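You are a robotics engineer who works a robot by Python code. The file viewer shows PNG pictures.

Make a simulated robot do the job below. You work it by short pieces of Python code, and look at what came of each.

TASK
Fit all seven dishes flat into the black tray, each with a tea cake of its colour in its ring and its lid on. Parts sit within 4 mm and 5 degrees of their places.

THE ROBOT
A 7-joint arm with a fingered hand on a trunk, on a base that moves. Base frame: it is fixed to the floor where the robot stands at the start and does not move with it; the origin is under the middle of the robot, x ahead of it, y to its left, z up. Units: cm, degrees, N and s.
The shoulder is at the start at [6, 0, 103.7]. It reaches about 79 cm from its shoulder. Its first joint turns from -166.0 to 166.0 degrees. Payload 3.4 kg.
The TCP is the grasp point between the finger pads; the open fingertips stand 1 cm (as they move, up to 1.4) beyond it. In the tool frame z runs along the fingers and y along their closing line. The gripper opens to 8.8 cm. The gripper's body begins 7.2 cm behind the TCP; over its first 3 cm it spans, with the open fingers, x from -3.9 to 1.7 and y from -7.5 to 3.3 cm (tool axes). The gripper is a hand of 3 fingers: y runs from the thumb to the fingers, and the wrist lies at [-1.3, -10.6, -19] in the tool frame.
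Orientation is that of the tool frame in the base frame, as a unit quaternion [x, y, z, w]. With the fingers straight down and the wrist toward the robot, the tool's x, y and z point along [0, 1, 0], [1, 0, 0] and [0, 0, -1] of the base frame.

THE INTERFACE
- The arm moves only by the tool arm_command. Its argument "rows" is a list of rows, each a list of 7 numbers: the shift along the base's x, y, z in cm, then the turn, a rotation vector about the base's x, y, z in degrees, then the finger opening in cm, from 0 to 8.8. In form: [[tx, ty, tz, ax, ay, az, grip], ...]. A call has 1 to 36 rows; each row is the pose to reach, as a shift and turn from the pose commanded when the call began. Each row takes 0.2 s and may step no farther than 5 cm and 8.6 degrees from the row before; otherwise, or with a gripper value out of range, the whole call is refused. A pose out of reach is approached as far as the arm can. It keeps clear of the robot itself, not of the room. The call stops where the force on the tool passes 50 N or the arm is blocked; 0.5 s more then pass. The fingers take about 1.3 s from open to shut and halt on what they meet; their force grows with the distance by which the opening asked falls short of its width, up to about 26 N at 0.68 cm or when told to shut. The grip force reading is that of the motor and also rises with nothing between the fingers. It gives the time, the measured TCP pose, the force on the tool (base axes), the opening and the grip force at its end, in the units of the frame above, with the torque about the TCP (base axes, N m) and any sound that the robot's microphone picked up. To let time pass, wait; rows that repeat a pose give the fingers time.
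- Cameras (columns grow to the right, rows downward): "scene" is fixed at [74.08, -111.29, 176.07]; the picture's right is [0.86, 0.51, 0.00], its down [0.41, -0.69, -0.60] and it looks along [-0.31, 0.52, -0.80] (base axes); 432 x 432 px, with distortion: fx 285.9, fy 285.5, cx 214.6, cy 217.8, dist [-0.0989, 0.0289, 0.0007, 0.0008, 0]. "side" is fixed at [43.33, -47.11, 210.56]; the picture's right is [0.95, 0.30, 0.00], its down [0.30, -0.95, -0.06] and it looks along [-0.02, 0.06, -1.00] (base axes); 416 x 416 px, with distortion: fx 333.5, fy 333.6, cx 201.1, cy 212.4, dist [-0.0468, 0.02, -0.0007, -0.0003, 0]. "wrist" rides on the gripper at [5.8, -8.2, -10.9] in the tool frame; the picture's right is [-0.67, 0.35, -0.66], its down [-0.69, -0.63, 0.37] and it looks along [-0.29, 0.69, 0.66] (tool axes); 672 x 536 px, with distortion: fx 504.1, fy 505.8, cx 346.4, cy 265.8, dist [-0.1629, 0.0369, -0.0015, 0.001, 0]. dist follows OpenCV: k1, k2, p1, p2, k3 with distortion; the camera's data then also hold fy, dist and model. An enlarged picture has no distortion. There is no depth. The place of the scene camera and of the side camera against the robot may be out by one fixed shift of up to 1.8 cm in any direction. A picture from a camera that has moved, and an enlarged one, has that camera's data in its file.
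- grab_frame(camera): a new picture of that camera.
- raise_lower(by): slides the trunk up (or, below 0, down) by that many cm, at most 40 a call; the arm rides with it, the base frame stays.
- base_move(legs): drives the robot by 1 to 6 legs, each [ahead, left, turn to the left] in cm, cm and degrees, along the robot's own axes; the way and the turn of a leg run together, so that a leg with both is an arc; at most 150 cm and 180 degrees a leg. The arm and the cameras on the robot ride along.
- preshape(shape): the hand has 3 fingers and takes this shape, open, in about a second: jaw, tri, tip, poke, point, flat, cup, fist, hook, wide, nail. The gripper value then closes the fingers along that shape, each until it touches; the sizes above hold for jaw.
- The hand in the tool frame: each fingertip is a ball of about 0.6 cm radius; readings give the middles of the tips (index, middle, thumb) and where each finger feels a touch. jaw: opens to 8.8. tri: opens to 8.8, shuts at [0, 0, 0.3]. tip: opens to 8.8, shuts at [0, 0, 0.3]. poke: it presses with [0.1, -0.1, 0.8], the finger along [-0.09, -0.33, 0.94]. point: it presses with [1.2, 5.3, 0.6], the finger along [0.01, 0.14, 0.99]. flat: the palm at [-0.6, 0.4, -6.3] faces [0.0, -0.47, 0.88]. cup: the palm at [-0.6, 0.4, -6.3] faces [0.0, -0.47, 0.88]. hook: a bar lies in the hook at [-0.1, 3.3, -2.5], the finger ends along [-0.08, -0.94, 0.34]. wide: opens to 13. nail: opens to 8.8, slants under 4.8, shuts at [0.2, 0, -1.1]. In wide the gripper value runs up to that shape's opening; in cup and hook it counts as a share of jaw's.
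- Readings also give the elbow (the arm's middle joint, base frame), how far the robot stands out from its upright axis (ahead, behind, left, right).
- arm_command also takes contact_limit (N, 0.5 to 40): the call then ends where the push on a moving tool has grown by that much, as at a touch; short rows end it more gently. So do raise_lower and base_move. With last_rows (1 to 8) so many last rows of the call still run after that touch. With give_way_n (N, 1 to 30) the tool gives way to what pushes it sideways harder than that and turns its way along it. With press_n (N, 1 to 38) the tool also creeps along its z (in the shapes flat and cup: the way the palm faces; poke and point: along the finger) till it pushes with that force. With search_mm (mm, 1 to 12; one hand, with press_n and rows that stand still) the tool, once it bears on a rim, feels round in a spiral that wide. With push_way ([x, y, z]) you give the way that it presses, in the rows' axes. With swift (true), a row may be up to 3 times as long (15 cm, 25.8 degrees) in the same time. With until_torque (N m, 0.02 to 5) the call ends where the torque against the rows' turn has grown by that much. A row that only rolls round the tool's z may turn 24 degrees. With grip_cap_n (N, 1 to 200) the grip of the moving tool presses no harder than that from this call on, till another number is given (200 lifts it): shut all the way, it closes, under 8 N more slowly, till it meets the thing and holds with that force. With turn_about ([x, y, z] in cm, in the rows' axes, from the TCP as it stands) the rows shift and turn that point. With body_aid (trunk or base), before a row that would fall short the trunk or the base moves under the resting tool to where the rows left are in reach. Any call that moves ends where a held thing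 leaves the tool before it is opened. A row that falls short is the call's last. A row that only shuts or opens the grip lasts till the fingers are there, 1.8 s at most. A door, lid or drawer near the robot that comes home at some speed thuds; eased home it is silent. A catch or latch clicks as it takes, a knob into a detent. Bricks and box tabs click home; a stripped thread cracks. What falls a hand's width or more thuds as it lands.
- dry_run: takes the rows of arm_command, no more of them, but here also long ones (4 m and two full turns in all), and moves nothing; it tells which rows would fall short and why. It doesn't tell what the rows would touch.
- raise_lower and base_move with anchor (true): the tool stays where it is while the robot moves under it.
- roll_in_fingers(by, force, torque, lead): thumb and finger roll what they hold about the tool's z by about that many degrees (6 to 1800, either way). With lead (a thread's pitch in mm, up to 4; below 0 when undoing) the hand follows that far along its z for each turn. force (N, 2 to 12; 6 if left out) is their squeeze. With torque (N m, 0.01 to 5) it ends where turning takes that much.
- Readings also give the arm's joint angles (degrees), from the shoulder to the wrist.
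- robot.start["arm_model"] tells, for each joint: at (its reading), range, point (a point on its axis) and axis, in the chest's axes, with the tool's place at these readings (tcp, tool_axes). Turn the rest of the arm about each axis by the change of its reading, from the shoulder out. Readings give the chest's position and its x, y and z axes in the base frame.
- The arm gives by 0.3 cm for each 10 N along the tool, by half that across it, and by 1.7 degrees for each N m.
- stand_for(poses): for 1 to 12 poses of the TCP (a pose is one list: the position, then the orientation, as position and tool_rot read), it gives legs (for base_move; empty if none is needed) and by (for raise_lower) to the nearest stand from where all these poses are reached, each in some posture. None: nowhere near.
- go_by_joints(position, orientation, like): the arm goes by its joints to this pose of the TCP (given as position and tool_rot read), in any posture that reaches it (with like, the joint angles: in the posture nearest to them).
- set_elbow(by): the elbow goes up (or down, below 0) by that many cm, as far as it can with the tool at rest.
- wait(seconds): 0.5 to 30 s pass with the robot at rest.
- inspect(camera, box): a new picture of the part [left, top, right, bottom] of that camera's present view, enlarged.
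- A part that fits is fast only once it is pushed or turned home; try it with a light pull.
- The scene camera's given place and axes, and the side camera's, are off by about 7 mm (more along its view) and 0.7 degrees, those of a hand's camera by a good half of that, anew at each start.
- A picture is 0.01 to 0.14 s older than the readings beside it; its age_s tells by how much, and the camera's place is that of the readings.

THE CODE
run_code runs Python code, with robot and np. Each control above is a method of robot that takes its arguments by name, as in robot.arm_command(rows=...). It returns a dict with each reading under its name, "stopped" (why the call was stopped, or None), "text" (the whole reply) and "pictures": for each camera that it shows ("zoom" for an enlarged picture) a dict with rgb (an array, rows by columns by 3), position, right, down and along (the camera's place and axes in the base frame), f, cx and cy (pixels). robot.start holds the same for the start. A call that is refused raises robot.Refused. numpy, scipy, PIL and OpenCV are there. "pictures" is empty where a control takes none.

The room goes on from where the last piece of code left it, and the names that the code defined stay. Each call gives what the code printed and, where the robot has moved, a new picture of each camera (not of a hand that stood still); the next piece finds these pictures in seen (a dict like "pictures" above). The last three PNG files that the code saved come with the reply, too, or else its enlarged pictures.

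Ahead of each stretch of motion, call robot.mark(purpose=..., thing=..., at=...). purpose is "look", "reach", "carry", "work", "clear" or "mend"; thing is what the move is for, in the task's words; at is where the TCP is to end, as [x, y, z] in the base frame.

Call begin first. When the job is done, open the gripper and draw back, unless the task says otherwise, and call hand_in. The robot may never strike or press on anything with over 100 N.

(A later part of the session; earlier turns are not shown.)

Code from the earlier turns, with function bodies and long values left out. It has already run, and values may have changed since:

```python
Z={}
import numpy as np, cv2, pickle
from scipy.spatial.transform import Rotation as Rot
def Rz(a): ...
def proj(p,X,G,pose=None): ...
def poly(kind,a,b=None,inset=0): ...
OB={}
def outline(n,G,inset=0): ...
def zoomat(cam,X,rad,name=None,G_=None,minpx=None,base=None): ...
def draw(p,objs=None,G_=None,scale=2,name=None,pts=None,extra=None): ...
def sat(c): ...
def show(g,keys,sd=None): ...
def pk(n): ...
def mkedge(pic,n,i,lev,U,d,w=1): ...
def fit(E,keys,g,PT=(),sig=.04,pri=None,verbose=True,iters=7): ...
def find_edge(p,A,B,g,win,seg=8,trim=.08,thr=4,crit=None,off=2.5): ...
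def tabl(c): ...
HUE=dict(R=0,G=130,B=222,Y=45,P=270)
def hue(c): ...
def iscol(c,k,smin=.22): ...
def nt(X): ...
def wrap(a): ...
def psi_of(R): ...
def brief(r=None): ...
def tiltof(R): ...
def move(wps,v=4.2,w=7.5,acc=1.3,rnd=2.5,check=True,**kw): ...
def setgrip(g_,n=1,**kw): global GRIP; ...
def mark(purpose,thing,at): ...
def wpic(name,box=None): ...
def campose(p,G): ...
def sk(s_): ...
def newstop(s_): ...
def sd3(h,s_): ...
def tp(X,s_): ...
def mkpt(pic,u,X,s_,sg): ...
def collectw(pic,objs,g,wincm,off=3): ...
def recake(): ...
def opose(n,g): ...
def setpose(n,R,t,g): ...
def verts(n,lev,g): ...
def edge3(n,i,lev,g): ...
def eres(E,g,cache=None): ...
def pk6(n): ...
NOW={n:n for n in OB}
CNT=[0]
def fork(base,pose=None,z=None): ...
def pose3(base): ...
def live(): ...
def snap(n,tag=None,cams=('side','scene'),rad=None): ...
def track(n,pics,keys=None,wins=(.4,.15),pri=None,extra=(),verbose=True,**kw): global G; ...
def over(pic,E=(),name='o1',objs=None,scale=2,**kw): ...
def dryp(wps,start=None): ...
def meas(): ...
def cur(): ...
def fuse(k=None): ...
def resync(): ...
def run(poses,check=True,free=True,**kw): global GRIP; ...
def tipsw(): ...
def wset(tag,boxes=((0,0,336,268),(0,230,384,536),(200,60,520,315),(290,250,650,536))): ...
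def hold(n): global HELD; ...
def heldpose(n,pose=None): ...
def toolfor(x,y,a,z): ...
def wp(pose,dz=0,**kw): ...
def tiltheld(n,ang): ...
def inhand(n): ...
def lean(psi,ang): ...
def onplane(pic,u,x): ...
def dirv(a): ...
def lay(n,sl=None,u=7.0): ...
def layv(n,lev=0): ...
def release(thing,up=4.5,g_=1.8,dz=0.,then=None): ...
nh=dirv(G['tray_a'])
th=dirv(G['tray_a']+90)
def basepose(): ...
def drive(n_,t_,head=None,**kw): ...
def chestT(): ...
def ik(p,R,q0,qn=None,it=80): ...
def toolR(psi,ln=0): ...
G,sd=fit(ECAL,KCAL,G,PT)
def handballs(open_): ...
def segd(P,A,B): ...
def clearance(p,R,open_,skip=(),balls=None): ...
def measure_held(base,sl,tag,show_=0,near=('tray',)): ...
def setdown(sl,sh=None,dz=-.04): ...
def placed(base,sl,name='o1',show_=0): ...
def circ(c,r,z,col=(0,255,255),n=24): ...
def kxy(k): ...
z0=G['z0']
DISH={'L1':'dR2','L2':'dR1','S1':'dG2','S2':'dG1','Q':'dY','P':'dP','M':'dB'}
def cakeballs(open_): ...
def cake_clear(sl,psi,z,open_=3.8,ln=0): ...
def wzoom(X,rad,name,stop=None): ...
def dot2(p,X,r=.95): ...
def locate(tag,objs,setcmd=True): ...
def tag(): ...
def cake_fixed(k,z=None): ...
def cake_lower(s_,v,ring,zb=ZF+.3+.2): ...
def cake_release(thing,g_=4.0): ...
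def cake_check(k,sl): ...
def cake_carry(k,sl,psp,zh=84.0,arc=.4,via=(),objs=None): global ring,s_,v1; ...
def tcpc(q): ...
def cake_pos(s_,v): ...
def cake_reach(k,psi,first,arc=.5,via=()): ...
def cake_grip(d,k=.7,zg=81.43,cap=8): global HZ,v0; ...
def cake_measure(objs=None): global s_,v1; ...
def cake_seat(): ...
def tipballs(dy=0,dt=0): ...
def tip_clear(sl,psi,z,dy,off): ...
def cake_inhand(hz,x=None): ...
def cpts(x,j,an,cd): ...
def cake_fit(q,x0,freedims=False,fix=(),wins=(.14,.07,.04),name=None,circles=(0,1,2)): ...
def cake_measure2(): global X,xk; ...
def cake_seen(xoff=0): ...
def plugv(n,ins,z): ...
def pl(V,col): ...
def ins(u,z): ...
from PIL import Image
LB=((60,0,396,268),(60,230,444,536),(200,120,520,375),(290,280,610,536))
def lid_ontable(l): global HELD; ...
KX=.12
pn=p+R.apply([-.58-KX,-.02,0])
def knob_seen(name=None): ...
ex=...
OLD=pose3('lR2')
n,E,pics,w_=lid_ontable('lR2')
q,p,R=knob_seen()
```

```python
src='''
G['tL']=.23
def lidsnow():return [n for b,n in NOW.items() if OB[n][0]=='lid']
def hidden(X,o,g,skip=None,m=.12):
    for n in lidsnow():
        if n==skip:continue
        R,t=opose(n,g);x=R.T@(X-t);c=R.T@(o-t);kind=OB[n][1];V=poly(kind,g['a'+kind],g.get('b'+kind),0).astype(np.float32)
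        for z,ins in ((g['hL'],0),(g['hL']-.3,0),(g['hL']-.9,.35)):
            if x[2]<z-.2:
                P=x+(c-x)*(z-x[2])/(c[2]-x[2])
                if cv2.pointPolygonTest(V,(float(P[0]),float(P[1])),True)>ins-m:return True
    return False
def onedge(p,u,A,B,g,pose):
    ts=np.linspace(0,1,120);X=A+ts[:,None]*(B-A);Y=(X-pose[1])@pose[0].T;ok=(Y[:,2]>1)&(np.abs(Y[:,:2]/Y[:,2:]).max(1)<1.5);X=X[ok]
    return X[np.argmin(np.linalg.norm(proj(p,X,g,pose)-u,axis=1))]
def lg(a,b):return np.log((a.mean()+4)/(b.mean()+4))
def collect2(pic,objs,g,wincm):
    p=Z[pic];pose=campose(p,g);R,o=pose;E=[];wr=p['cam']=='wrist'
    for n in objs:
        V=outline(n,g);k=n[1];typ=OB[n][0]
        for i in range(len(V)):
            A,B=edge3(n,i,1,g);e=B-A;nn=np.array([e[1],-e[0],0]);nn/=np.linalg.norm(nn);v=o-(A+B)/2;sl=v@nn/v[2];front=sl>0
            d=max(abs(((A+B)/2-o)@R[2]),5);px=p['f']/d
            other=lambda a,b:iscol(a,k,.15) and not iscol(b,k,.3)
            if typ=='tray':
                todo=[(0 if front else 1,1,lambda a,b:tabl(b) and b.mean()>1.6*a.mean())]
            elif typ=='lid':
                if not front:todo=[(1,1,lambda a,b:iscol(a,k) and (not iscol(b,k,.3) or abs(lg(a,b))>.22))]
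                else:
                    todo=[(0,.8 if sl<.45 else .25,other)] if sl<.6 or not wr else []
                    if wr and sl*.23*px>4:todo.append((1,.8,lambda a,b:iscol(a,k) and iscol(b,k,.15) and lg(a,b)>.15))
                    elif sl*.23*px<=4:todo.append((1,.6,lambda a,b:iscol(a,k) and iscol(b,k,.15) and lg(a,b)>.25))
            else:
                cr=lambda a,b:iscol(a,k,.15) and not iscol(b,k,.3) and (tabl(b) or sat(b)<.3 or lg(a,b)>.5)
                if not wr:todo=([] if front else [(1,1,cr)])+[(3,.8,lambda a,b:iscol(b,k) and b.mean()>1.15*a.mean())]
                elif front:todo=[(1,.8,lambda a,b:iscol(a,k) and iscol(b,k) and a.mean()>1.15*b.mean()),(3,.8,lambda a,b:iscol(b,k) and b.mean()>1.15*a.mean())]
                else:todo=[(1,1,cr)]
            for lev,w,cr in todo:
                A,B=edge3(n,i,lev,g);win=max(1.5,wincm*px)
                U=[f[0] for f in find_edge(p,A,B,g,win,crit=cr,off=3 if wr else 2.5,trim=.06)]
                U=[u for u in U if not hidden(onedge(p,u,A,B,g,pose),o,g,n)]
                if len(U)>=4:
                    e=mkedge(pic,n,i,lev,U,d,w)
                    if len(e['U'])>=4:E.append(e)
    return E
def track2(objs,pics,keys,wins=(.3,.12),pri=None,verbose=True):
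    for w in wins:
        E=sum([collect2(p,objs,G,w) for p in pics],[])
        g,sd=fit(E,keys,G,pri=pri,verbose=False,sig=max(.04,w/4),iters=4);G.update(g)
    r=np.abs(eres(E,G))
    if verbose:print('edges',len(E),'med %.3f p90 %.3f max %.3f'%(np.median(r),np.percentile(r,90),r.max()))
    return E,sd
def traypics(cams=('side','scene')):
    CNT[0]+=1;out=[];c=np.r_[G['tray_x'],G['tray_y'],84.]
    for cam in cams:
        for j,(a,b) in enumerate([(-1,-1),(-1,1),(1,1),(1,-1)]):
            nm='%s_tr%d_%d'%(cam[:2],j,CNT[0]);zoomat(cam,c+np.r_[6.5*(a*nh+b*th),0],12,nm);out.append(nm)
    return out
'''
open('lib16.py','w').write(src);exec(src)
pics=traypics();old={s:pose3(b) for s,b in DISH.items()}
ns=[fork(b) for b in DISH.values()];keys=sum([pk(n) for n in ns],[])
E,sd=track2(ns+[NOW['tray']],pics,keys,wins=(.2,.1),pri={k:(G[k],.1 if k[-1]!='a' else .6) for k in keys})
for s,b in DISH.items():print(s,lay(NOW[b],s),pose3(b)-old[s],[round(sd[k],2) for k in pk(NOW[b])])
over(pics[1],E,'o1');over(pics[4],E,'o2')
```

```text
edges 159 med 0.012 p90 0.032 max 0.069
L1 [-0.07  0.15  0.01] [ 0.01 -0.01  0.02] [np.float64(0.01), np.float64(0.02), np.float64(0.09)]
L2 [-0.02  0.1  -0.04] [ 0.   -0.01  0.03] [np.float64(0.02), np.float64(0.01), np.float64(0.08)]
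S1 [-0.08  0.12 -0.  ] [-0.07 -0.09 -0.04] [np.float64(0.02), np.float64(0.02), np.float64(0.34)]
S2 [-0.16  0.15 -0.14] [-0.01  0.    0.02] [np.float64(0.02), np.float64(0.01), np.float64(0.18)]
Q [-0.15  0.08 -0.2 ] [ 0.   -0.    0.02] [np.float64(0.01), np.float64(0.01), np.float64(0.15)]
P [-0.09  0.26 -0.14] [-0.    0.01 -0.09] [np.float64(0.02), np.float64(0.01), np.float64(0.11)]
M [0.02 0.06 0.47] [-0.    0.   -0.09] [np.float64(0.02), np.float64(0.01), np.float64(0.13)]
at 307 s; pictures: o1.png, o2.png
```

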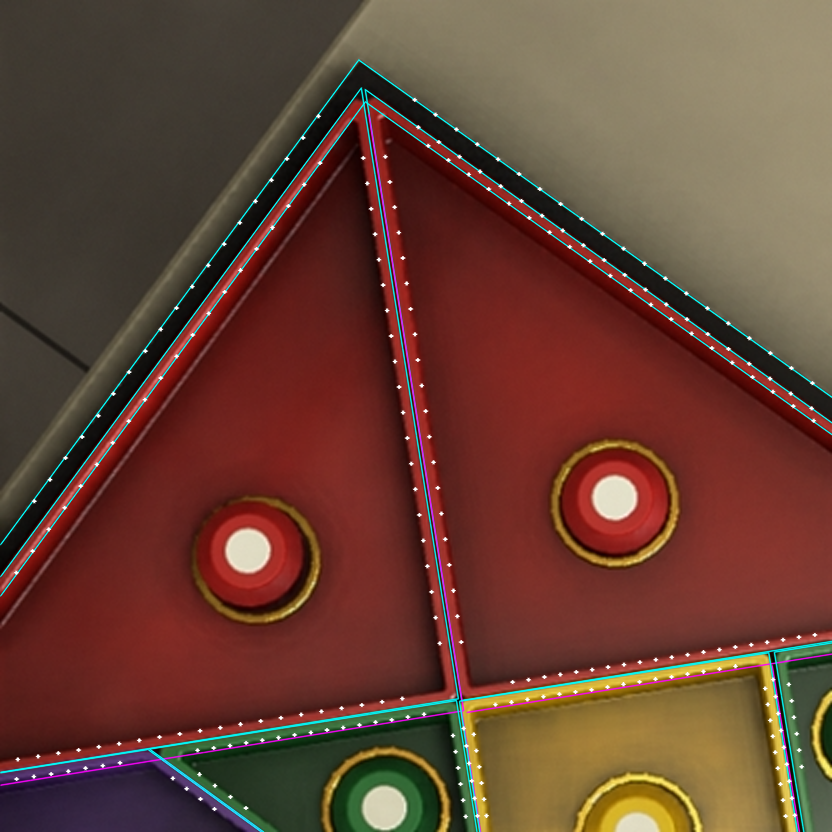

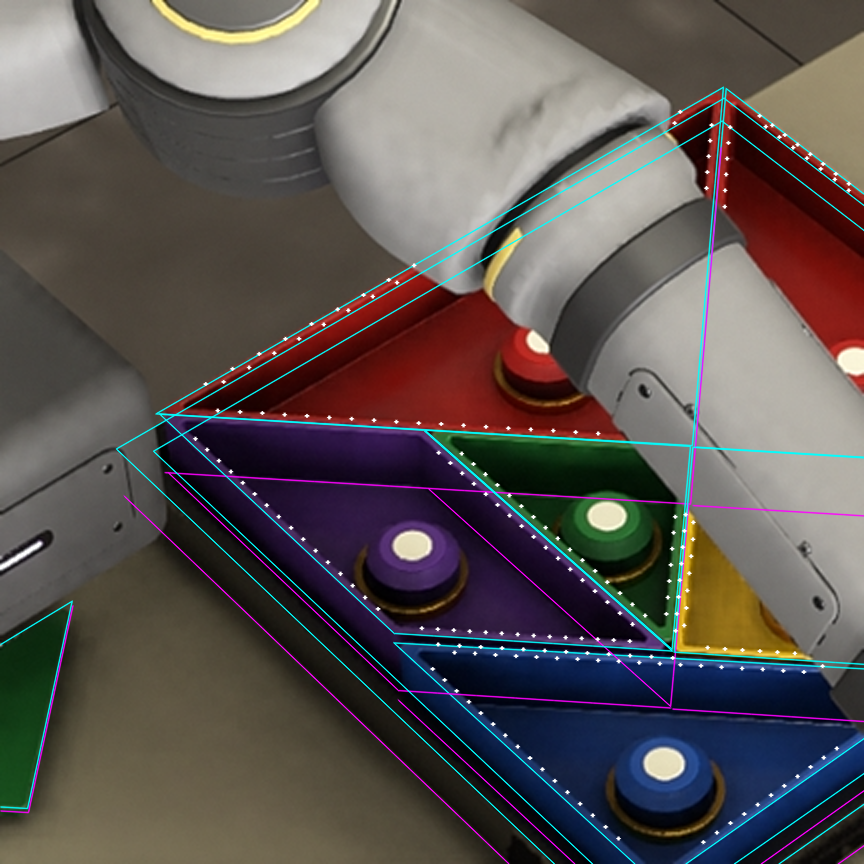

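```python
src='''
ZRIM=G['z0']+1.2+G['hD'];ZPL=G['hL']-.9
def plugV(n):
    kind=OB[n][1];return poly(kind,G['a'+kind],G.get('b'+kind),.38)
def lidpose(n,tg,lead,h0,h1,off):
    """lid over the dish at tg: the plug's corner 'lead' h0 over the rim, its two neighbours h1; drawn back by off from the two walls at that corner"""
    V=plugV(n);m=len(V);P=V[[lead,(lead+1)%m,lead-1]];a,b,c=np.linalg.solve(np.c_[P,np.ones(3)],[h0,h1,h1])
    e1=(P[1]-P[0])/np.linalg.norm(P[1]-P[0]);e2=(P[2]-P[0])/np.linalg.norm(P[2]-P[0]);sh=(e1+e2)*off/abs(e1[0]*e2[1]-e1[1]*e2[0])
    Rt=cv2.Rodrigues(np.array([b,-a,0.]))[0];Ry=Rz(tg[2]);R=Ry@Rt
    return R,np.r_[tg[:2],ZRIM]+Ry@np.r_[sh,c]-R@[0,0,ZPL]
def toolRT(R,t):
    M=R@HELD[0].T;return t-M@HELD[1],Rot.from_matrix(M)
def lidtarget(l,sl,near=None):
    tg=pose3(DISH[sl]).copy();per={'Q':90,'P':180}.get(sl,360)
    if near is not None:tg[2]+=per*np.round((near-tg[2])/per)
    return tg
def plugstate(n,tg):
    R,t=opose(n,G);V=plugV(n);W=np.c_[V,np.full(len(V),ZPL)]@R.T+t;D=np.c_[V,np.zeros(len(V))]@Rz(tg[2]).T+np.r_[tg[:2],ZRIM];return (W-D)@Rz(tg[2])
def lid_ontable(l):
    global HELD
    old=pose3(l);n=fork(l);s_,w_=wset(tag(),LB);pics=snap(n)
    E,sd=track2([n],pics+w_,pk(n)+sk(s_)[:3],wins=(.45,.2,.1),pri={k:(0,.1) for k in sk(s_)[:3]})
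    pt=meas()[0]+sd3(G,s_);R=meas()[1];M=R.as_matrix();Ro,t=opose(n,G)
    HELD=(M.T@Ro,M.T@(t-pt));print('lid origin in tool',HELD[1],'true-cmd',pt-cur()[0],'moved',pose3(l)-old);return n,E,pics,w_
def lid_measure(l,tg,wins=(.45,.2,.1),sdt=1.5,usefixed=True):
    global HT
    n=fork(l);heldpose(n);s_,w_=wset(tag(),LB+((0,0,300,240),(0,296,300,536)));pics=snap(n,rad=None) if usefixed else []
    pri={k:(G[k],sdt) for k in pk6(n)[4:]};pri.update({k:(0,.1) for k in sk(s_)[:3]});pri[n+'_z']=(G[n+'_z'],.2)
    ref=[NOW[b] for b in DISH.values()]+[NOW['tray']]+[NOW[b] for b in LIDON]
    for w in wins:
        E=sum([collect2(p,[n],G,w) for p in pics+w_],[]);ex=sum([collect2(p,ref,G,min(w,.2)) for p in w_],[])
        g,sd=fit(E+ex,pk6(n)+sk(s_),G,pri=pri,verbose=False,sig=max(.04,w/4),iters=4);G.update(g)
    r=np.abs(eres(E,G));r2=np.abs(eres(ex,G)) if ex else np.zeros(1)
    print('lid edges %d med %.3f max %.3f; ref %d med %.3f'%(len(E),np.median(r),r.max(),len(ex),np.median(r2)),'sd',np.array([sd[k] for k in pk6(n)]))
    pt=meas()[0]+sd3(G,s_);M=meas()[1].as_matrix();Ro,t=opose(n,G);HT=(M.T@Ro,M.T@(t-pt))
    print('in tool',HT[1],'turn since last',np.degrees(cv2.Rodrigues(HT[0]@HELD[0].T)[0].ravel()),'true-cmd',pt-cur()[0])
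    print('off dish',nt(t[:2]-tg[:2]),'yaw %.2f'%wrap(G[n+'_a']-tg[2]),'plug corners (dish axes)',plugstate(n,tg).round(2).tolist())
    hold(n);return n,E+ex,pics,w_
'''
open('lib17.py','w').write(src);exec(src);LIDON=[]
n,E,pics,w_=lid_ontable('lR2');over(w_[1],E,'o1',scale=1)
print(plugV(n))
tg=lidtarget('lR2','L1');print(tg)
for ld in range(3):
    R,t=lidpose(n,tg,ld,-.4,.12,.15);T=toolRT(R,t);print(ld,t,T[0],psi_of(T[1]),tiltof(T[1]))
```

```text
edges 19 med 0.020 p90 0.073 max 0.113
lid origin in tool [ 0.05 -0.16  2.15] true-cmd [ 0.14 -0.02 -0.01] moved [ 0.01  0.03 -0.03]
[[-12.97  -5.37]
 [ 12.97  -5.37]
 [  0.     7.6 ]]
[  24.09  -32.12 -107.99]
0 [ 24.11 -32.5   84.41] [ 23.94 -32.36  86.55] 163.95782717967734 [-1.57 -0.96 -0.01]
1 [ 24.34 -31.82  84.41] [ 24.13 -31.75  86.55] 163.92483376575498 [ 0.61 -1.67  0.01]
2 [ 23.89 -32.05  84.35] [ 23.82 -31.99  86.5 ] 163.94237587007532 [ 0.59  1.96 -0.  ]
at 307 s; pictures: o1.png
```

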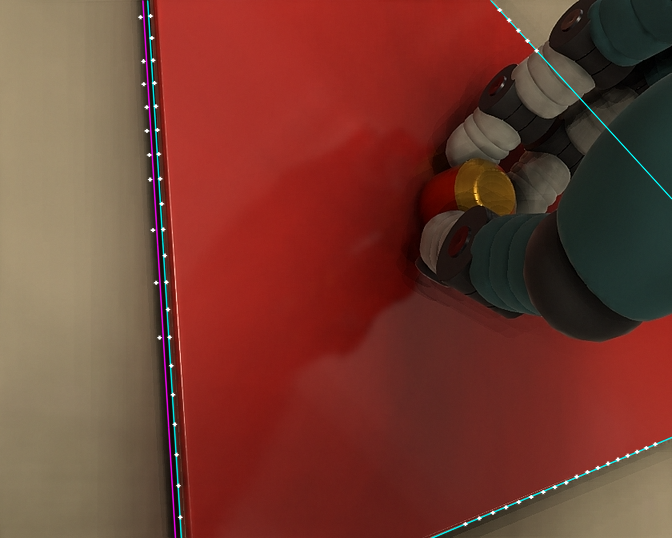

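```python
q=wpic('tmp2',(90,250,202,339));q['stop']=Z[w_[0]]['stop']
c=255*(q['rgb']/255.)**.6;Image.fromarray(c.astype(np.uint8)).save('o1.png')
o=campose(q,G)[1]
for i in range(3):
    A,B=edge3(n,i,1,G);e=B-A;nn=np.array([e[1],-e[0],0]);nn/=np.linalg.norm(nn);v=o-(A+B)/2;print(i,v@nn/v[2])
row=q['rgb'][268].astype(int);print([(x,*row[x].tolist()) for x in range(200,330,4)])
for lev in (0,1):
  for i in range(3):
    A,B=edge3(n,i,lev,G);U=proj(q,A+np.linspace(0,1,400)[:,None]*(B-A),G);k=np.argmin(abs(U[:,1]-268));print(lev,i,U[k])
print(q['f']/17)
```

```text
0 -1.1258796116537348
1 0.3654765208498027
2 -0.23877959747759875
[(200, 95, 79, 62), (204, 92, 76, 60), (208, 89, 72, 58), (212, 83, 66, 52), (216, 77, 62, 47), (220, 66, 52, 39), (224, 60, 43, 32), (228, 50, 33, 25), (232, 47, 32, 24), (236, 42, 28, 20), (240, 33, 20, 14), (244, 21, 13, 9), (248, 14, 7, 4), (252, 16, 7, 4), (256, 15, 2, 0), (260, 75, 36, 24), (264, 74, 37, 25), (268, 74, 35, 24), (272, 83, 23, 16), (276, 115, 21, 15), (280, 112, 20, 13), (284, 144, 44, 34), (288, 162, 58, 49), (292, 157, 47, 39), (296, 154, 47, 39), (300, 154, 48, 41), (304, 155, 49, 41), (308, 154, 47, 40), (312, 153, 47, 39), (316, 153, 46, 38), (320, 154, 48, 40), (324, 153, 46, 38), (328, 154, 47, 39)]
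0 0 [1716.61  267.3 ]
0 1 [233.3  271.76]
0 2 [2552.98 1180.04]
1 0 [1748.99  270.07]
1 1 [250.27 266.17]
1 2 [2576.73 1177.4 ]
161.93529411764706
at 307 s; pictures: o1.png
```

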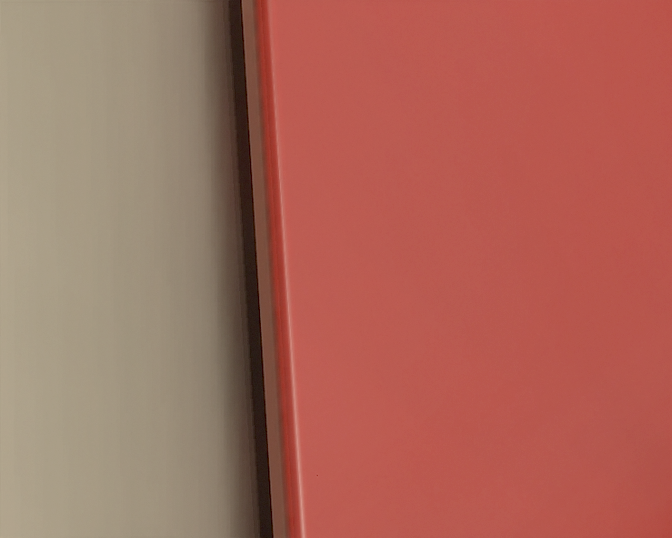

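```python
src=open('lib16.py').read()
a=src.index("                if not front:todo=[(1,1,lambda a,b:iscol(a,k) and (not");b=src.index("            else:\n                cr=lambda a,b:iscol(a,k,.15)")
src=src[:a]+'''                if not front:todo=[(1,1,lambda a,b:lidc(a,k) and (not lidc(b,k,.3) or abs(lg(a,b))>.22))]
                elif wr:todo=[(0,1 if sl<.5 else .5,lambda a,b:lidc(a,k) and (not lidc(b,k,.3) or lg(a,b)>.6))]
                else:todo=[(0 if sl<.3 else 1,.8 if sl<.3 else .3,lambda a,b:lidc(a,k) and (not lidc(b,k,.3) or lg(a,b)>.3))]
'''+src[b:]+'''
def lidc(c,k,smin=.2):
    return abs((hue(c)-HUE[k]+180)%360-180)<{'Y':14,'R':19}.get(k,30) and sat(c)>(.5 if k=='Y' else smin) and c.mean()>14
'''
open('lib16.py','w').write(src);exec(src)
ls=[NOW[l] for l in ['lR1','lR2','lP','lB','lY','lG1']];allp={m:snap(m) for m in ls};sp=Z[w_[0]]['stop']
keys=sum([pk(m) for m in ls],[])+sk(sp)[:3]+['hL','lidgrow']
g=dict(G)
for w in (.3,.15,.1):
    E=sum([collect2(p,[m],g,w) for m in ls for p in allp[m]],[])+sum([collect2(p,[n],g,w) for p in w_],[])
    g,sd=fit(E,keys,g,pri={**{k:(0,.08) for k in sk(sp)[:3]},'hL':(.85,.3),'lidgrow':(0,.3)});show(g,sk(sp)[:3]+['hL','lidgrow'],sd)
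r=eres(E,g)
for e,x in zip(E,r):print(e['pic'][:7],e['n'][:3],e['i'],e['lev'],len(e['U']),x,end=' | ')
```

```text
edges 48 med|r| 0.016 p90 0.097 pts []
p109_dx 0.01(0.03); p109_dy 0.06(0.04); p109_dz 0.04(0.04); hL 0.83(0.02); lidgrow -0.07(0.01)
edges 47 med|r| 0.016 p90 0.088 pts []
p109_dx 0.01(0.03); p109_dy 0.05(0.04); p109_dz 0.05(0.04); hL 0.83(0.02); lidgrow -0.07(0.01)
edges 47 med|r| 0.015 p90 0.087 pts []
p109_dx 0.01(0.03); p109_dy 0.06(0.04); p109_dz 0.05(0.04); hL 0.83(0.02); lidgrow -0.07(0.01)
si_lR1v lR1 0 1 20 [-0.12 -0.12] | si_lR1v lR1 1 1 20 [-0.   -0.02] | si_lR1v lR1 2 0 20 [-0.06 -0.04] | sc_lR1v lR1 0 0 20 [-0.01 -0.  ] | sc_lR1v lR1 1 1 20 [-0.01 -0.01] | sc_lR1v lR1 2 1 20 [0.02 0.02] | si_lR2v lR2 0 1 20 [-0.11 -0.08] | si_lR2v lR2 1 0 17 [-0.09 -0.07] | si_lR2v lR2 2 0 12 [-0.04 -0.01] | sc_lR2v lR2 0 0 20 [ 0.02 -0.04] | sc_lR2v lR2 1 1 13 [ 0.04 -0.01] | sc_lR2v lR2 2 0 18 [-0.01 -0.12] | si_lPv1 lPv 0 1 20 [0.   0.02] | si_lPv1 lPv 1 1 16 [-0.    0.02] | si_lPv1 lPv 2 0 20 [0.02 0.02] | si_lPv1 lPv 3 0 16 [-0.01 -0.02] | sc_lPv1 lPv 0 1 20 [0.01 0.01] | sc_lPv1 lPv 1 1 15 [-0.01  0.01] | sc_lPv1 lPv 2 1 16 [0.11 0.1 ] | sc_lPv1 lPv 3 0 13 [0.03 0.03] | si_lBv1 lBv 0 0 18 [0.04 0.03] | si_lBv1 lBv 1 0 18 [0. 0.] | si_lBv1 lBv 2 1 18 [-0.02  0.  ] | sc_lBv1 lBv 0 1 20 [0.09 0.06] | sc_lBv1 lBv 1 1 20 [0.03 0.02] | sc_lBv1 lBv 2 1 20 [0.04 0.03] | si_lYv1 lYv 0 1 15 [0.01 0.03] | si_lYv1 lYv 1 1 15 [0.02 0.02] | si_lYv1 lYv 2 1 15 [0.01 0.  ] | si_lYv1 lYv 3 1 15 [0.01 0.02] | sc_lYv1 lYv 0 1 12 [0.02 0.07] | sc_lYv1 lYv 1 1 9 [0.11 0.11] | sc_lYv1 lYv 2 1 11 [-0.   -0.01] | sc_lYv1 lYv 3 1 9 [0.01 0.01] | si_lG1v lG1 0 1 20 [0.01 0.  ] | si_lG1v lG1 1 1 13 [ 0.   -0.05] | si_lG1v lG1 2 0 14 [-0.01  0.  ] | sc_lG1v lG1 0 1 13 [-0.01 -0.01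] | sc_lG1v lG1 1 1 10 [-0.02  0.  ] | w109_0 lR2 0 1 20 [-0.01  0.01] | w109_0 lR2 1 0 19 [-0.03 -0.01] | w109_1 lR2 0 1 5 [-0. -0.] | w109_1 lR2 1 0 20 [-0.    0.01] | w109_1 lR2 2 1 19 [ 0.   -0.01] | w109_2 lR2 0 1 10 [-0.  0.] | w109_3 lR2 0 1 5 [-0.02 -0.02] | w109_3 lR2 2 1 16 [-0.01  0.01] |
at 307 s; pictures: 908_zoom.png, 909_zoom.png, 910_zoom.png
```

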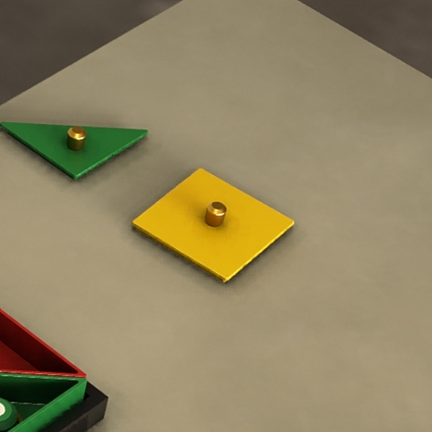

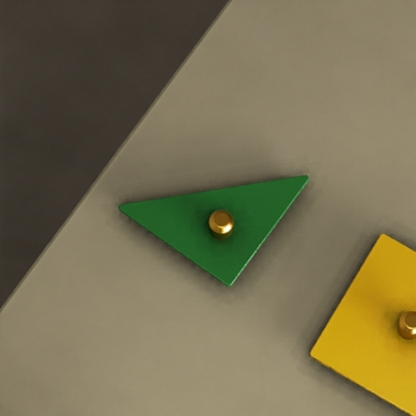

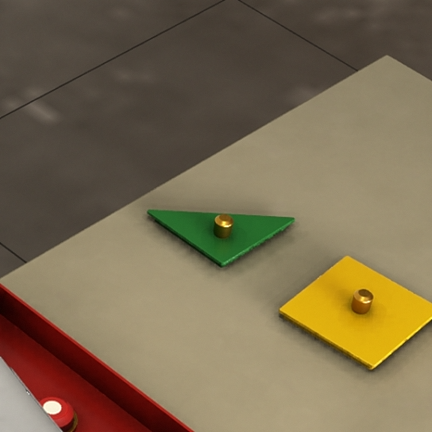

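```python
src='''
def verts(n,lev,g):
    typ,kind=OB[n];ins=g['wT'] if lev==2 else (g['wD'] if lev==3 else 0)
    V=poly(kind,g['a'+kind],g.get('b'+kind),ins-(g['lg'+kind] if typ=='lid' else 0))
    z={'dish':(0,g['hD']),'tray':(0,g['hT']),'lid':(g['hL']-g['tL'],g['hL'])}[typ][min(lev,1)]
    R,t=opose(n,g);return np.c_[V,np.full(len(V),z)]@R.T+t
'''
exec(src);open('lib18.py','w').write(src)
LG=['lg'+k for k in 'LMSQP']
for k in LG:G[k]=-.05;g[k]=-.05
keys=sum([pk(m) for m in ls],[])+sk(sp)[:3]+['hL']+LG
for w in (.15,.1):
    E=sum([collect2(p,[m],g,w) for m in ls for p in allp[m]],[])+sum([collect2(p,[n],g,w) for p in w_],[])
    g,sd=fit(E,keys,g,pri={**{k:(0,.08) for k in sk(sp)[:3]},'hL':(.85,.3),**{k:(0,.3) for k in LG}});show(g,sk(sp)[:3]+['hL']+LG,sd)
r=eres(E,g)
for e,x in zip(E,r):
    if e['n'][1]=='R':print(e['pic'][:7],e['n'][:3],e['i'],e['lev'],len(e['U']),x,end=' | ')
G0=dict(G);G.update(g);over(allp[ls[0]][0],E,'o1');G.update(G0)
```

```text
edges 47 med|r| 0.010 p90 0.056 pts []
p109_dx 0.04(0.03); p109_dy 0.01(0.04); p109_dz -0.05(0.04); hL 0.82(0.02); lgL -0.11(0.01); lgM -0.04(0.02); lgS -0.07(0.03); lgQ -0.05(0.02); lgP -0.05(0.01)
edges 47 med|r| 0.010 p90 0.057 pts []
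p109_dx 0.04(0.03); p109_dy 0.01(0.04); p109_dz -0.05(0.04); hL 0.82(0.02); lgL -0.11(0.01); lgM -0.04(0.02); lgS -0.07(0.03); lgQ -0.04(0.02); lgP -0.05(0.01)
si_lR1v lR1 0 1 20 [-0.04 -0.04] | si_lR1v lR1 1 1 20 [ 0.01 -0.01] | si_lR1v lR1 2 0 20 [-0.02 -0.  ] | sc_lR1v lR1 0 0 20 [0.07 0.07] | sc_lR1v lR1 1 1 20 [-0.  0.] | sc_lR1v lR1 2 1 20 [0.06 0.05] | si_lR2v lR2 0 1 20 [-0.03 -0.02] | si_lR2v lR2 1 0 17 [-0.05 -0.04] | si_lR2v lR2 2 0 12 [-0.01  0.01] | sc_lR2v lR2 0 0 20 [0.1  0.02] | sc_lR2v lR2 1 1 12 [0.08 0.02] | sc_lR2v lR2 2 0 20 [ 0.02 -0.12] | w109_0 lR2 0 1 20 [-0.    0.01] | w109_0 lR2 1 0 20 [-0.01 -0.  ] | w109_1 lR2 0 1 4 [0.01 0.01] | w109_1 lR2 1 0 20 [0.   0.01] | w109_1 lR2 2 1 19 [ 0.02 -0.  ] | w109_2 lR2 0 1 10 [0. 0.] | w109_3 lR2 0 1 5 [-0. -0.] | w109_3 lR2 2 1 16 [-0.    0.01] |
at 307 s; pictures: o1.png
```

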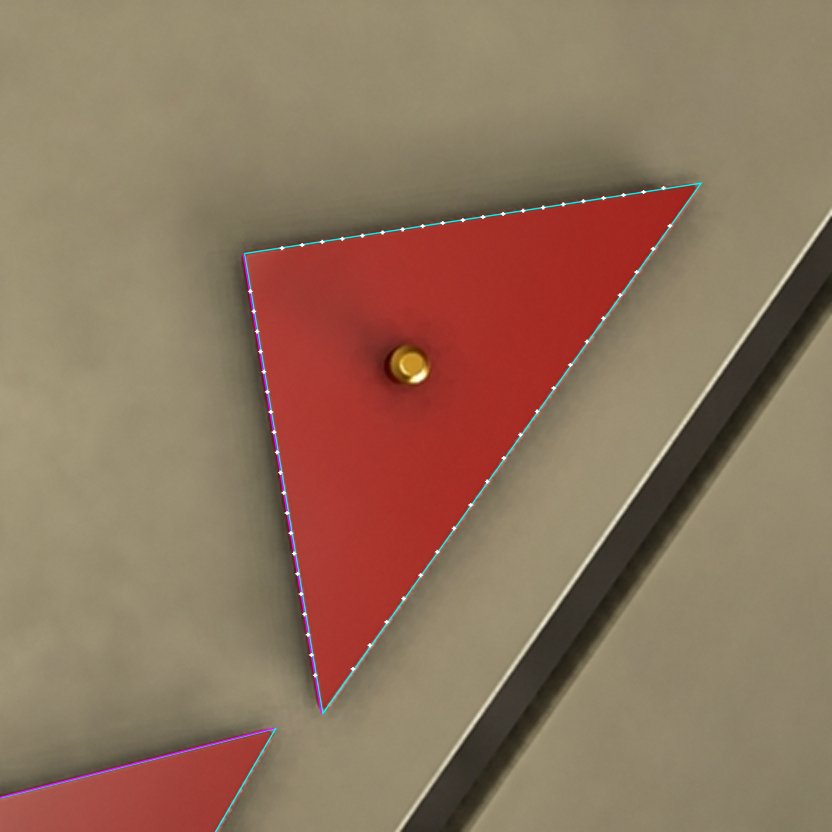

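```python
G.update(hL=.83,lgL=-.09,lgM=-.055,lgS=-.06,lgQ=-.055,lgP=-.055);ZPL=G['hL']-.88
n,E,pics,w_=lid_ontable('lR2')
tg=lidtarget('lR2','L1');lead=2
T0=toolRT(*lidpose(n,tg,lead,.6,1.12,.15));p,R=cur()
dps=(psi_of(T0[1])-psi_of(R))%360;print(dps,T0[0],tiltof(T0[1]))
zc=87.7
wps=[dict(p=np.r_[p[:2],zc]),dict(p=np.r_[T0[0][:2]+7*nh,zc+.3],dpsi=dps-6,tilt=tiltof(T0[1])),dict(p=np.r_[T0[0][:2],zc+.3],psi=psi_of(T0[1]),v=2),wp(T0,v=1.)]
print(dryp(wps))
mark('carry','red lid',toolRT(*lidpose(n,tg,lead,-.6,-.6,0))[0])
move(wps,v=3.4,w=8,acc=.6,rnd=2.0,grip_cap_n=24)
n,E,pics,w_=lid_measure('lR2',tg)
over(w_[0],E,'o1',scale=1);over(w_[1],E,'o2',scale=1);over(pics[0],E,'o3')
```

```text
edges 14 med 0.008 p90 0.065 max 0.119
lid origin in tool [-0.02 -0.15  2.17] true-cmd [0.1  0.05 0.01] moved [-0.04  0.01 -0.06]
175.0190249934209 [ 23.81 -32.05  87.45] [ 0.59  1.96 -0.  ]
every row is in reach
  reading-cmd [-0.14  0.13  0.01]
t 314.0 pos [23.67, -31.92, 87.46] psi 163.90 zaxis [-2.1  0.5] F [-1.2, -0.4, -1.0] T [0.01, 0.01, -0.01] grip 0.52 24.1 stop None
  q [-89.5, 51.5, -36.3, 94.8, -119.1, -81.3, 25.4] tips [[0.6, 0.98, 0.4], [-0.93, 0.55, 0.31], [0.09, -1.06, 0.25]] chest [-1.81, -62.8, 111.27]
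   {'touch': [[0.48, 0.64, 0.4], [-0.7, 0.42, 0.27], [0.09, -0.77, 0.16]], "joints allow a turn about the tool's z of": [100.0, -100.0]}
lid edges 17 med 0.008 max 0.076; ref 20 med 0.015 sd [0.02 0.03 0.16 0.06 0.22 0.45]
in tool [ 0.07 -0.17  2.27] turn since last [3.92 0.89 0.81] true-cmd [-0.06  0.13 -0.01]
off dish [-0.31  0.02] yaw -0.89 plug corners (dish axes) [[-0.1, -0.1, 0.44], [-0.11, -0.51, 0.85], [0.1, -0.31, 1.01]]
at 314 s; pictures: scene, wrist, side, o1.png, o2.png, o3.png
```

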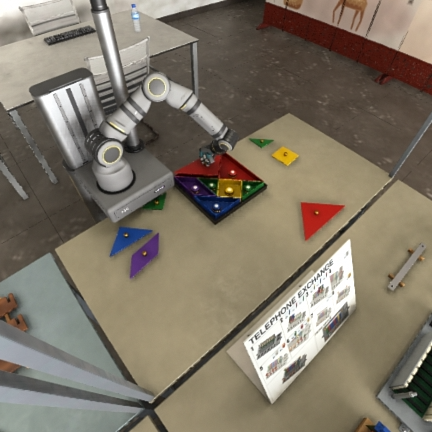

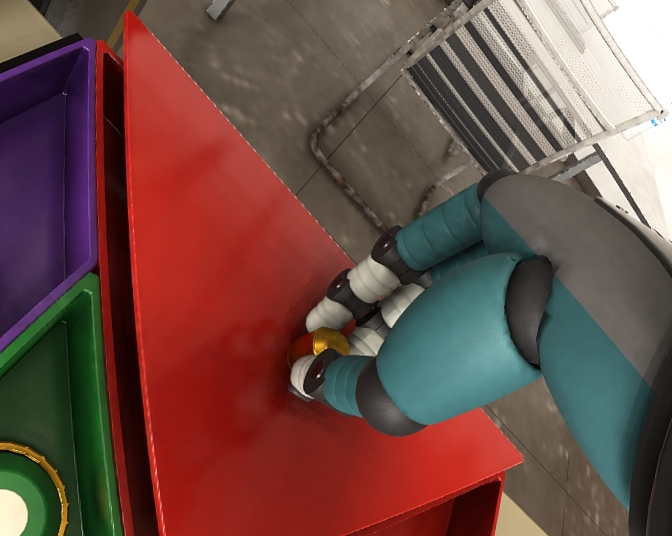

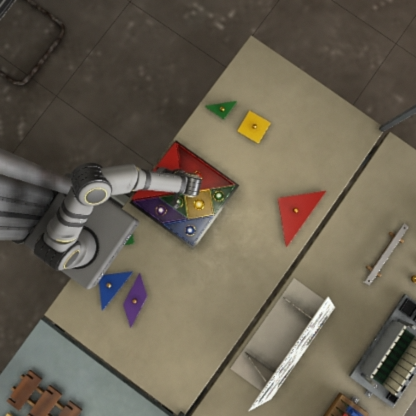

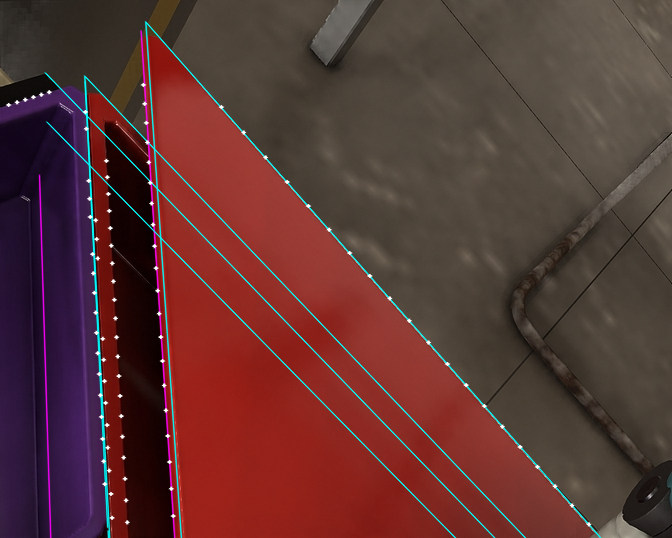

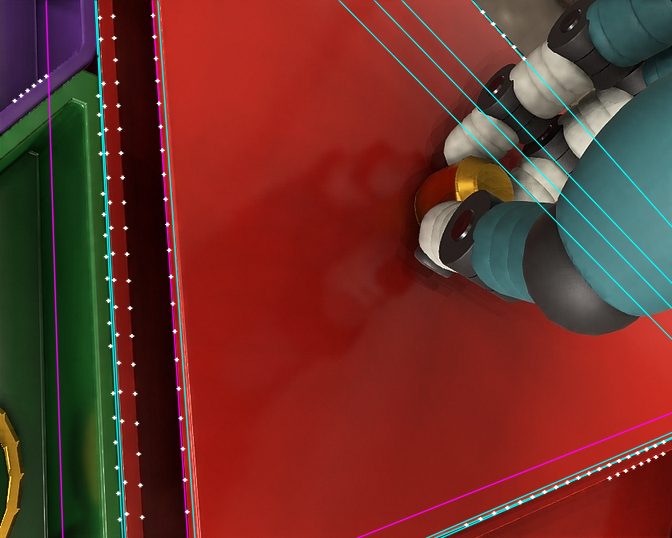

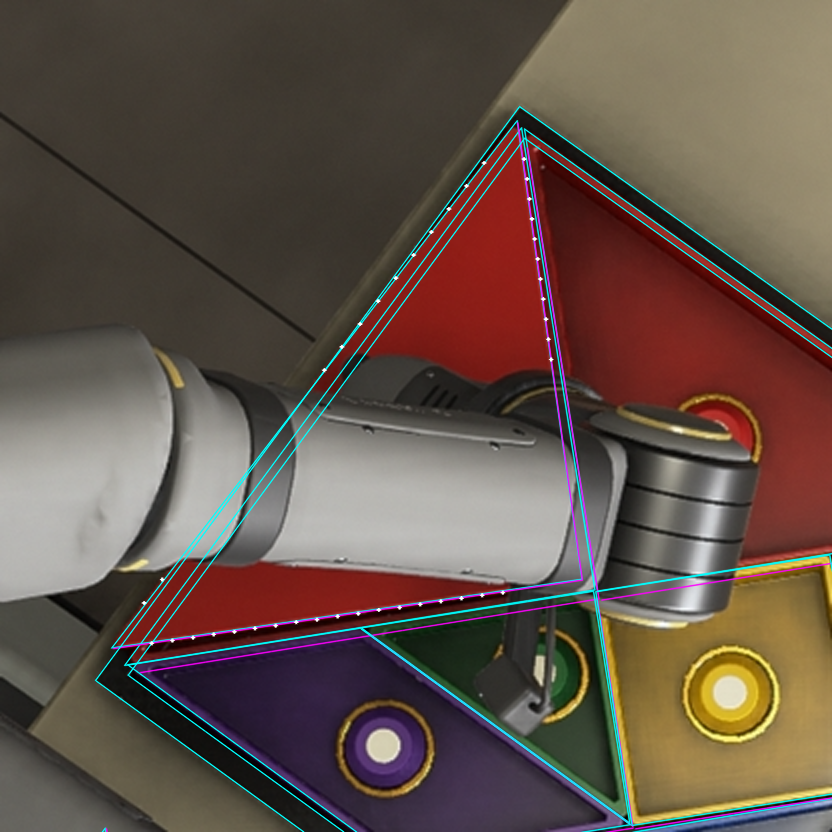

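```python
T1=toolRT(*lidpose(n,tg,lead,.1,.62,.15));print(T1[0]-cur()[0],tiltof(T1[1]),psi_of(T1[1]))
move([wp(T1)],v=.4,w=1.5,acc=.25,rnd=0)
n,E,pics,w_=lid_measure('lR2',tg,wins=(.25,.1),sdt=1)
over(w_[0],E,'o1',scale=1,objs=[n]);over(w_[3],E,'o2',scale=1,objs=[n]);over(pics[1],E,'o3',objs=[n])
```

```text
[ 0.22 -0.13 -0.4 ] [ 2.6   5.41 -0.06] 164.93718841452704
  reading-cmd [-0.04 -0.05  0.11]
t 314.9 pos [23.97, -32.21, 87.16] psi 164.92 zaxis [-5.5  2.5] F [0.0, 0.5, -1.3] T [0.02, -0.01, 0.01] grip 0.52 24.1 stop None
  q [-86.0, 53.6, -34.6, 92.6, -118.3, -84.6, 22.4] tips [[0.53, 0.94, 0.37], [-1.01, 0.59, 0.38], [-0.03, -1.13, 0.17]] chest [-1.79, -62.81, 111.27]
   {'touch': [[0.37, 0.72, 0.32], [-0.71, 0.42, 0.33], [0.02, -0.73, 0.28]], "joints allow a turn about the tool's z of": [110.0, -110.0]}
lid edges 17 med 0.007 max 0.092; ref 21 med 0.010 sd [0.02 0.03 0.16 0.05 0.2  0.43]
in tool [ 0.06 -0.21  2.29] turn since last [ 0.41  0.63 -1.39] true-cmd [-0.02  0.06  0.03]
off dish [-0.13 -0.05] yaw 1.42 plug corners (dish axes) [[0.19, -0.45, 0.47], [0.18, 0.2, 0.74], [-0.13, -0.13, 0.16]]
at 315 s; pictures: scene, wrist, side, o1.png, o2.png, o3.png
```

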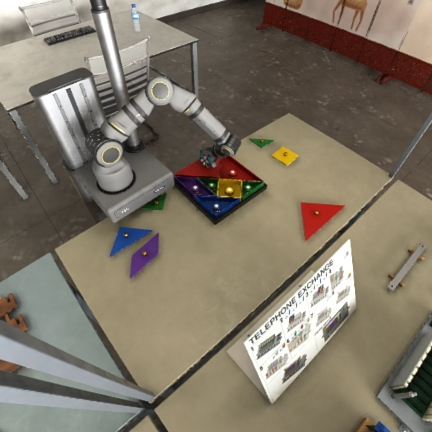

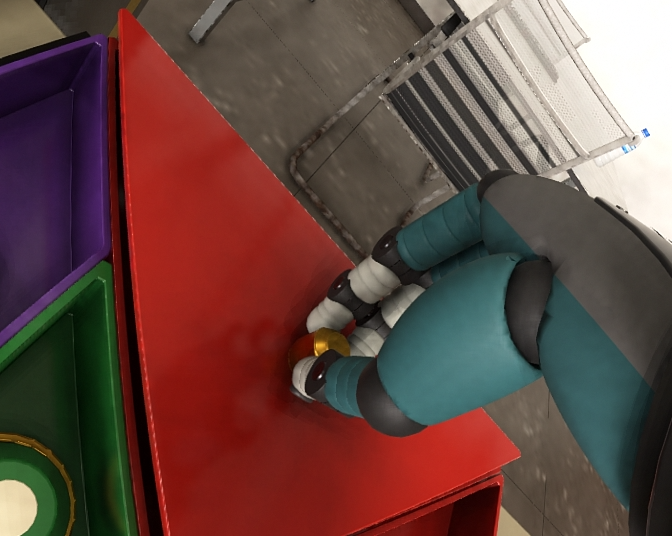

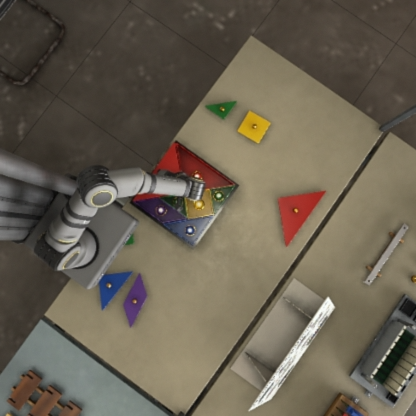

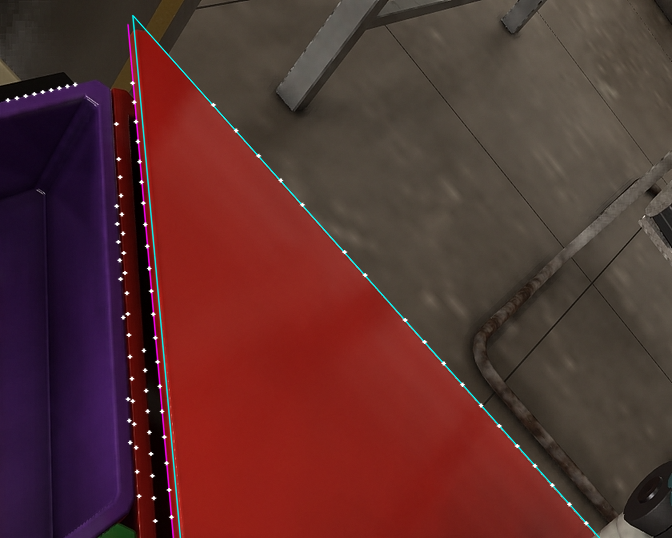

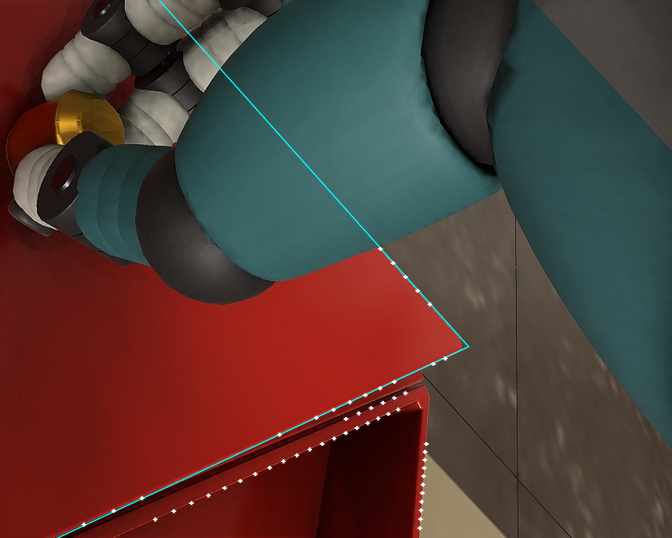

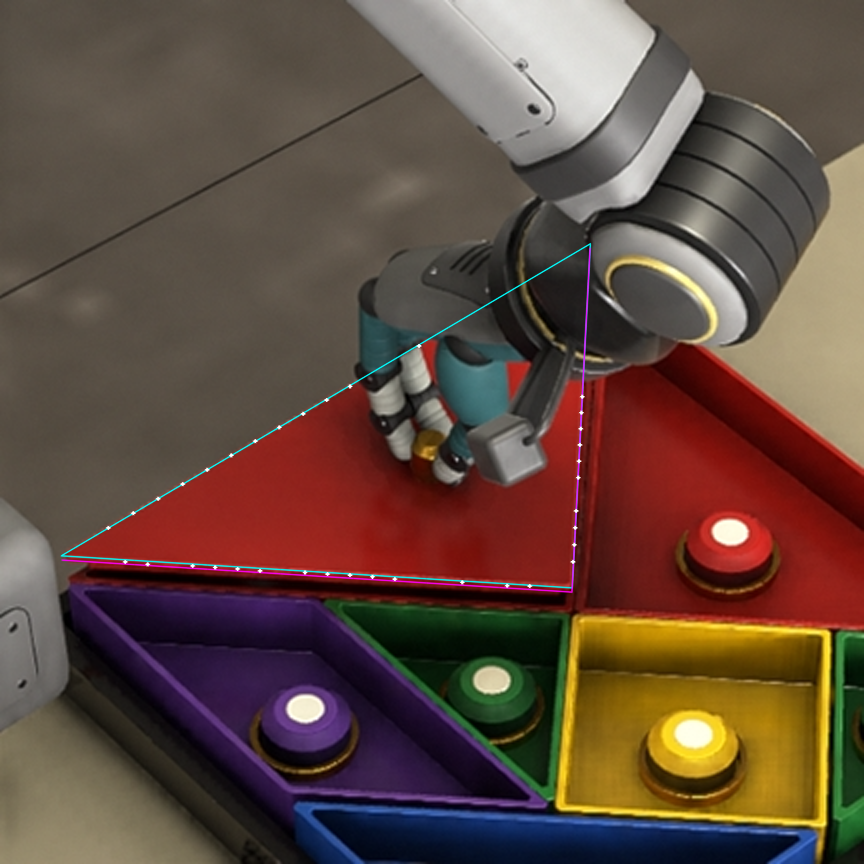

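```python
n,E,pics,w_=lid_measure('lR2',tg,wins=(.2,.1),sdt=1)
```

```text
lid edges 17 med 0.007 max 0.090; ref 20 med 0.010 sd [0.02 0.04 0.17 0.06 0.21 0.49]
in tool [ 0.06 -0.21  2.29] turn since last [ 0.08 -0.08  0.02] true-cmd [-0.03  0.06  0.03]
off dish [-0.13 -0.05] yaw 1.39 plug corners (dish axes) [[0.19, -0.44, 0.47], [0.18, 0.19, 0.74], [-0.13, -0.14, 0.16]]
at 315 s; pictures: 945_zoom.png, 946_zoom.png, 947_zoom.png
```

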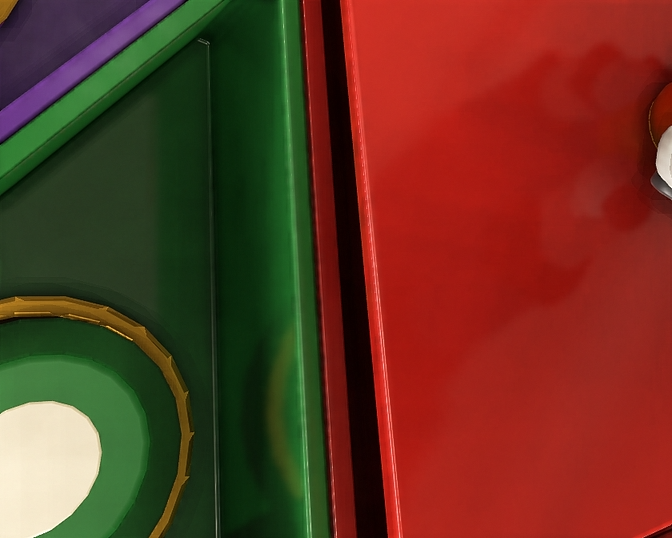

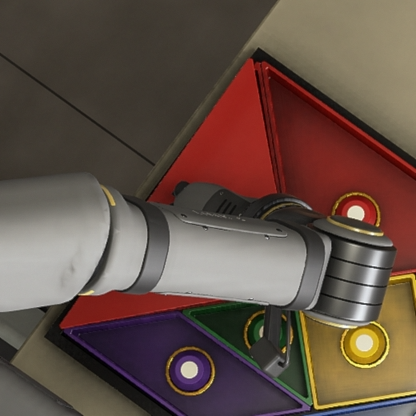

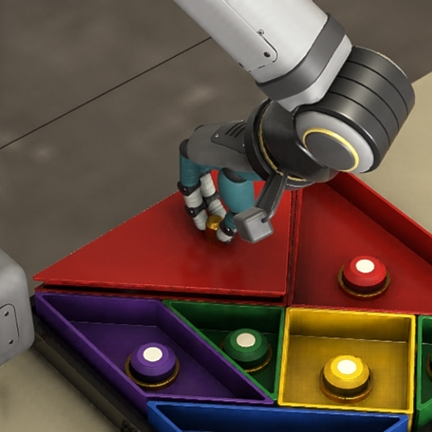

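```python
def LP(h0,h1,off):return toolRT(*lidpose(n,tg,lead,h0,h1,off))
move([wp(LP(.05,.75,.17)),wp(LP(-.38,.4,.17)),wp(LP(-.4,.35,-.01))],v=.22,w=1.,acc=.2,rnd=0,contact_limit=3)
n,E,pics,w_=lid_measure('lR2',tg,wins=(.25,.1),sdt=1)
over(w_[0],E,'o1',scale=1,objs=[n]);over(w_[3],E,'o2',scale=1,objs=[n]);over(pics[1],E,'o3',objs=[])
```

```text
reading-cmd [ 0.14 -0.   -0.02]
t 316.4 pos [24.34, -32.21, 86.67] psi 163.46 zaxis [-6.5  3.4] F [0.4, 0.0, -0.8] T [-0.01, 0.01, -0.04] grip 0.52 24.1 stop None
  q [-84.5, 54.4, -33.9, 92.5, -117.0, -84.9, 21.9] tips [[0.53, 0.94, 0.37], [-1.03, 0.74, 0.35], [-0.03, -1.13, 0.17]] chest [-1.8, -62.81, 111.27]
   {'touch': [[0.38, 0.71, 0.3], [-0.63, 0.49, 0.24], [0.02, -0.7, 0.12]], "joints allow a turn about the tool's z of": [120.0, -110.0]}
lid edges 17 med 0.008 max 0.083; ref 16 med 0.011 sd [0.02 0.04 0.18 0.06 0.22 0.5 ]
in tool [ 0.05 -0.05  2.29] turn since last [-0.24  0.47 -1.44] true-cmd [ 0.08  0.04 -0.  ]
off dish [-0.01  0.03] yaw 1.37 plug corners (dish axes) [[0.1, -0.32, 0.22], [0.09, 0.31, 0.49], [-0.21, -0.03, -0.44]]
at 316 s; pictures: scene, wrist, side, o1.png, o2.png, o3.png
```

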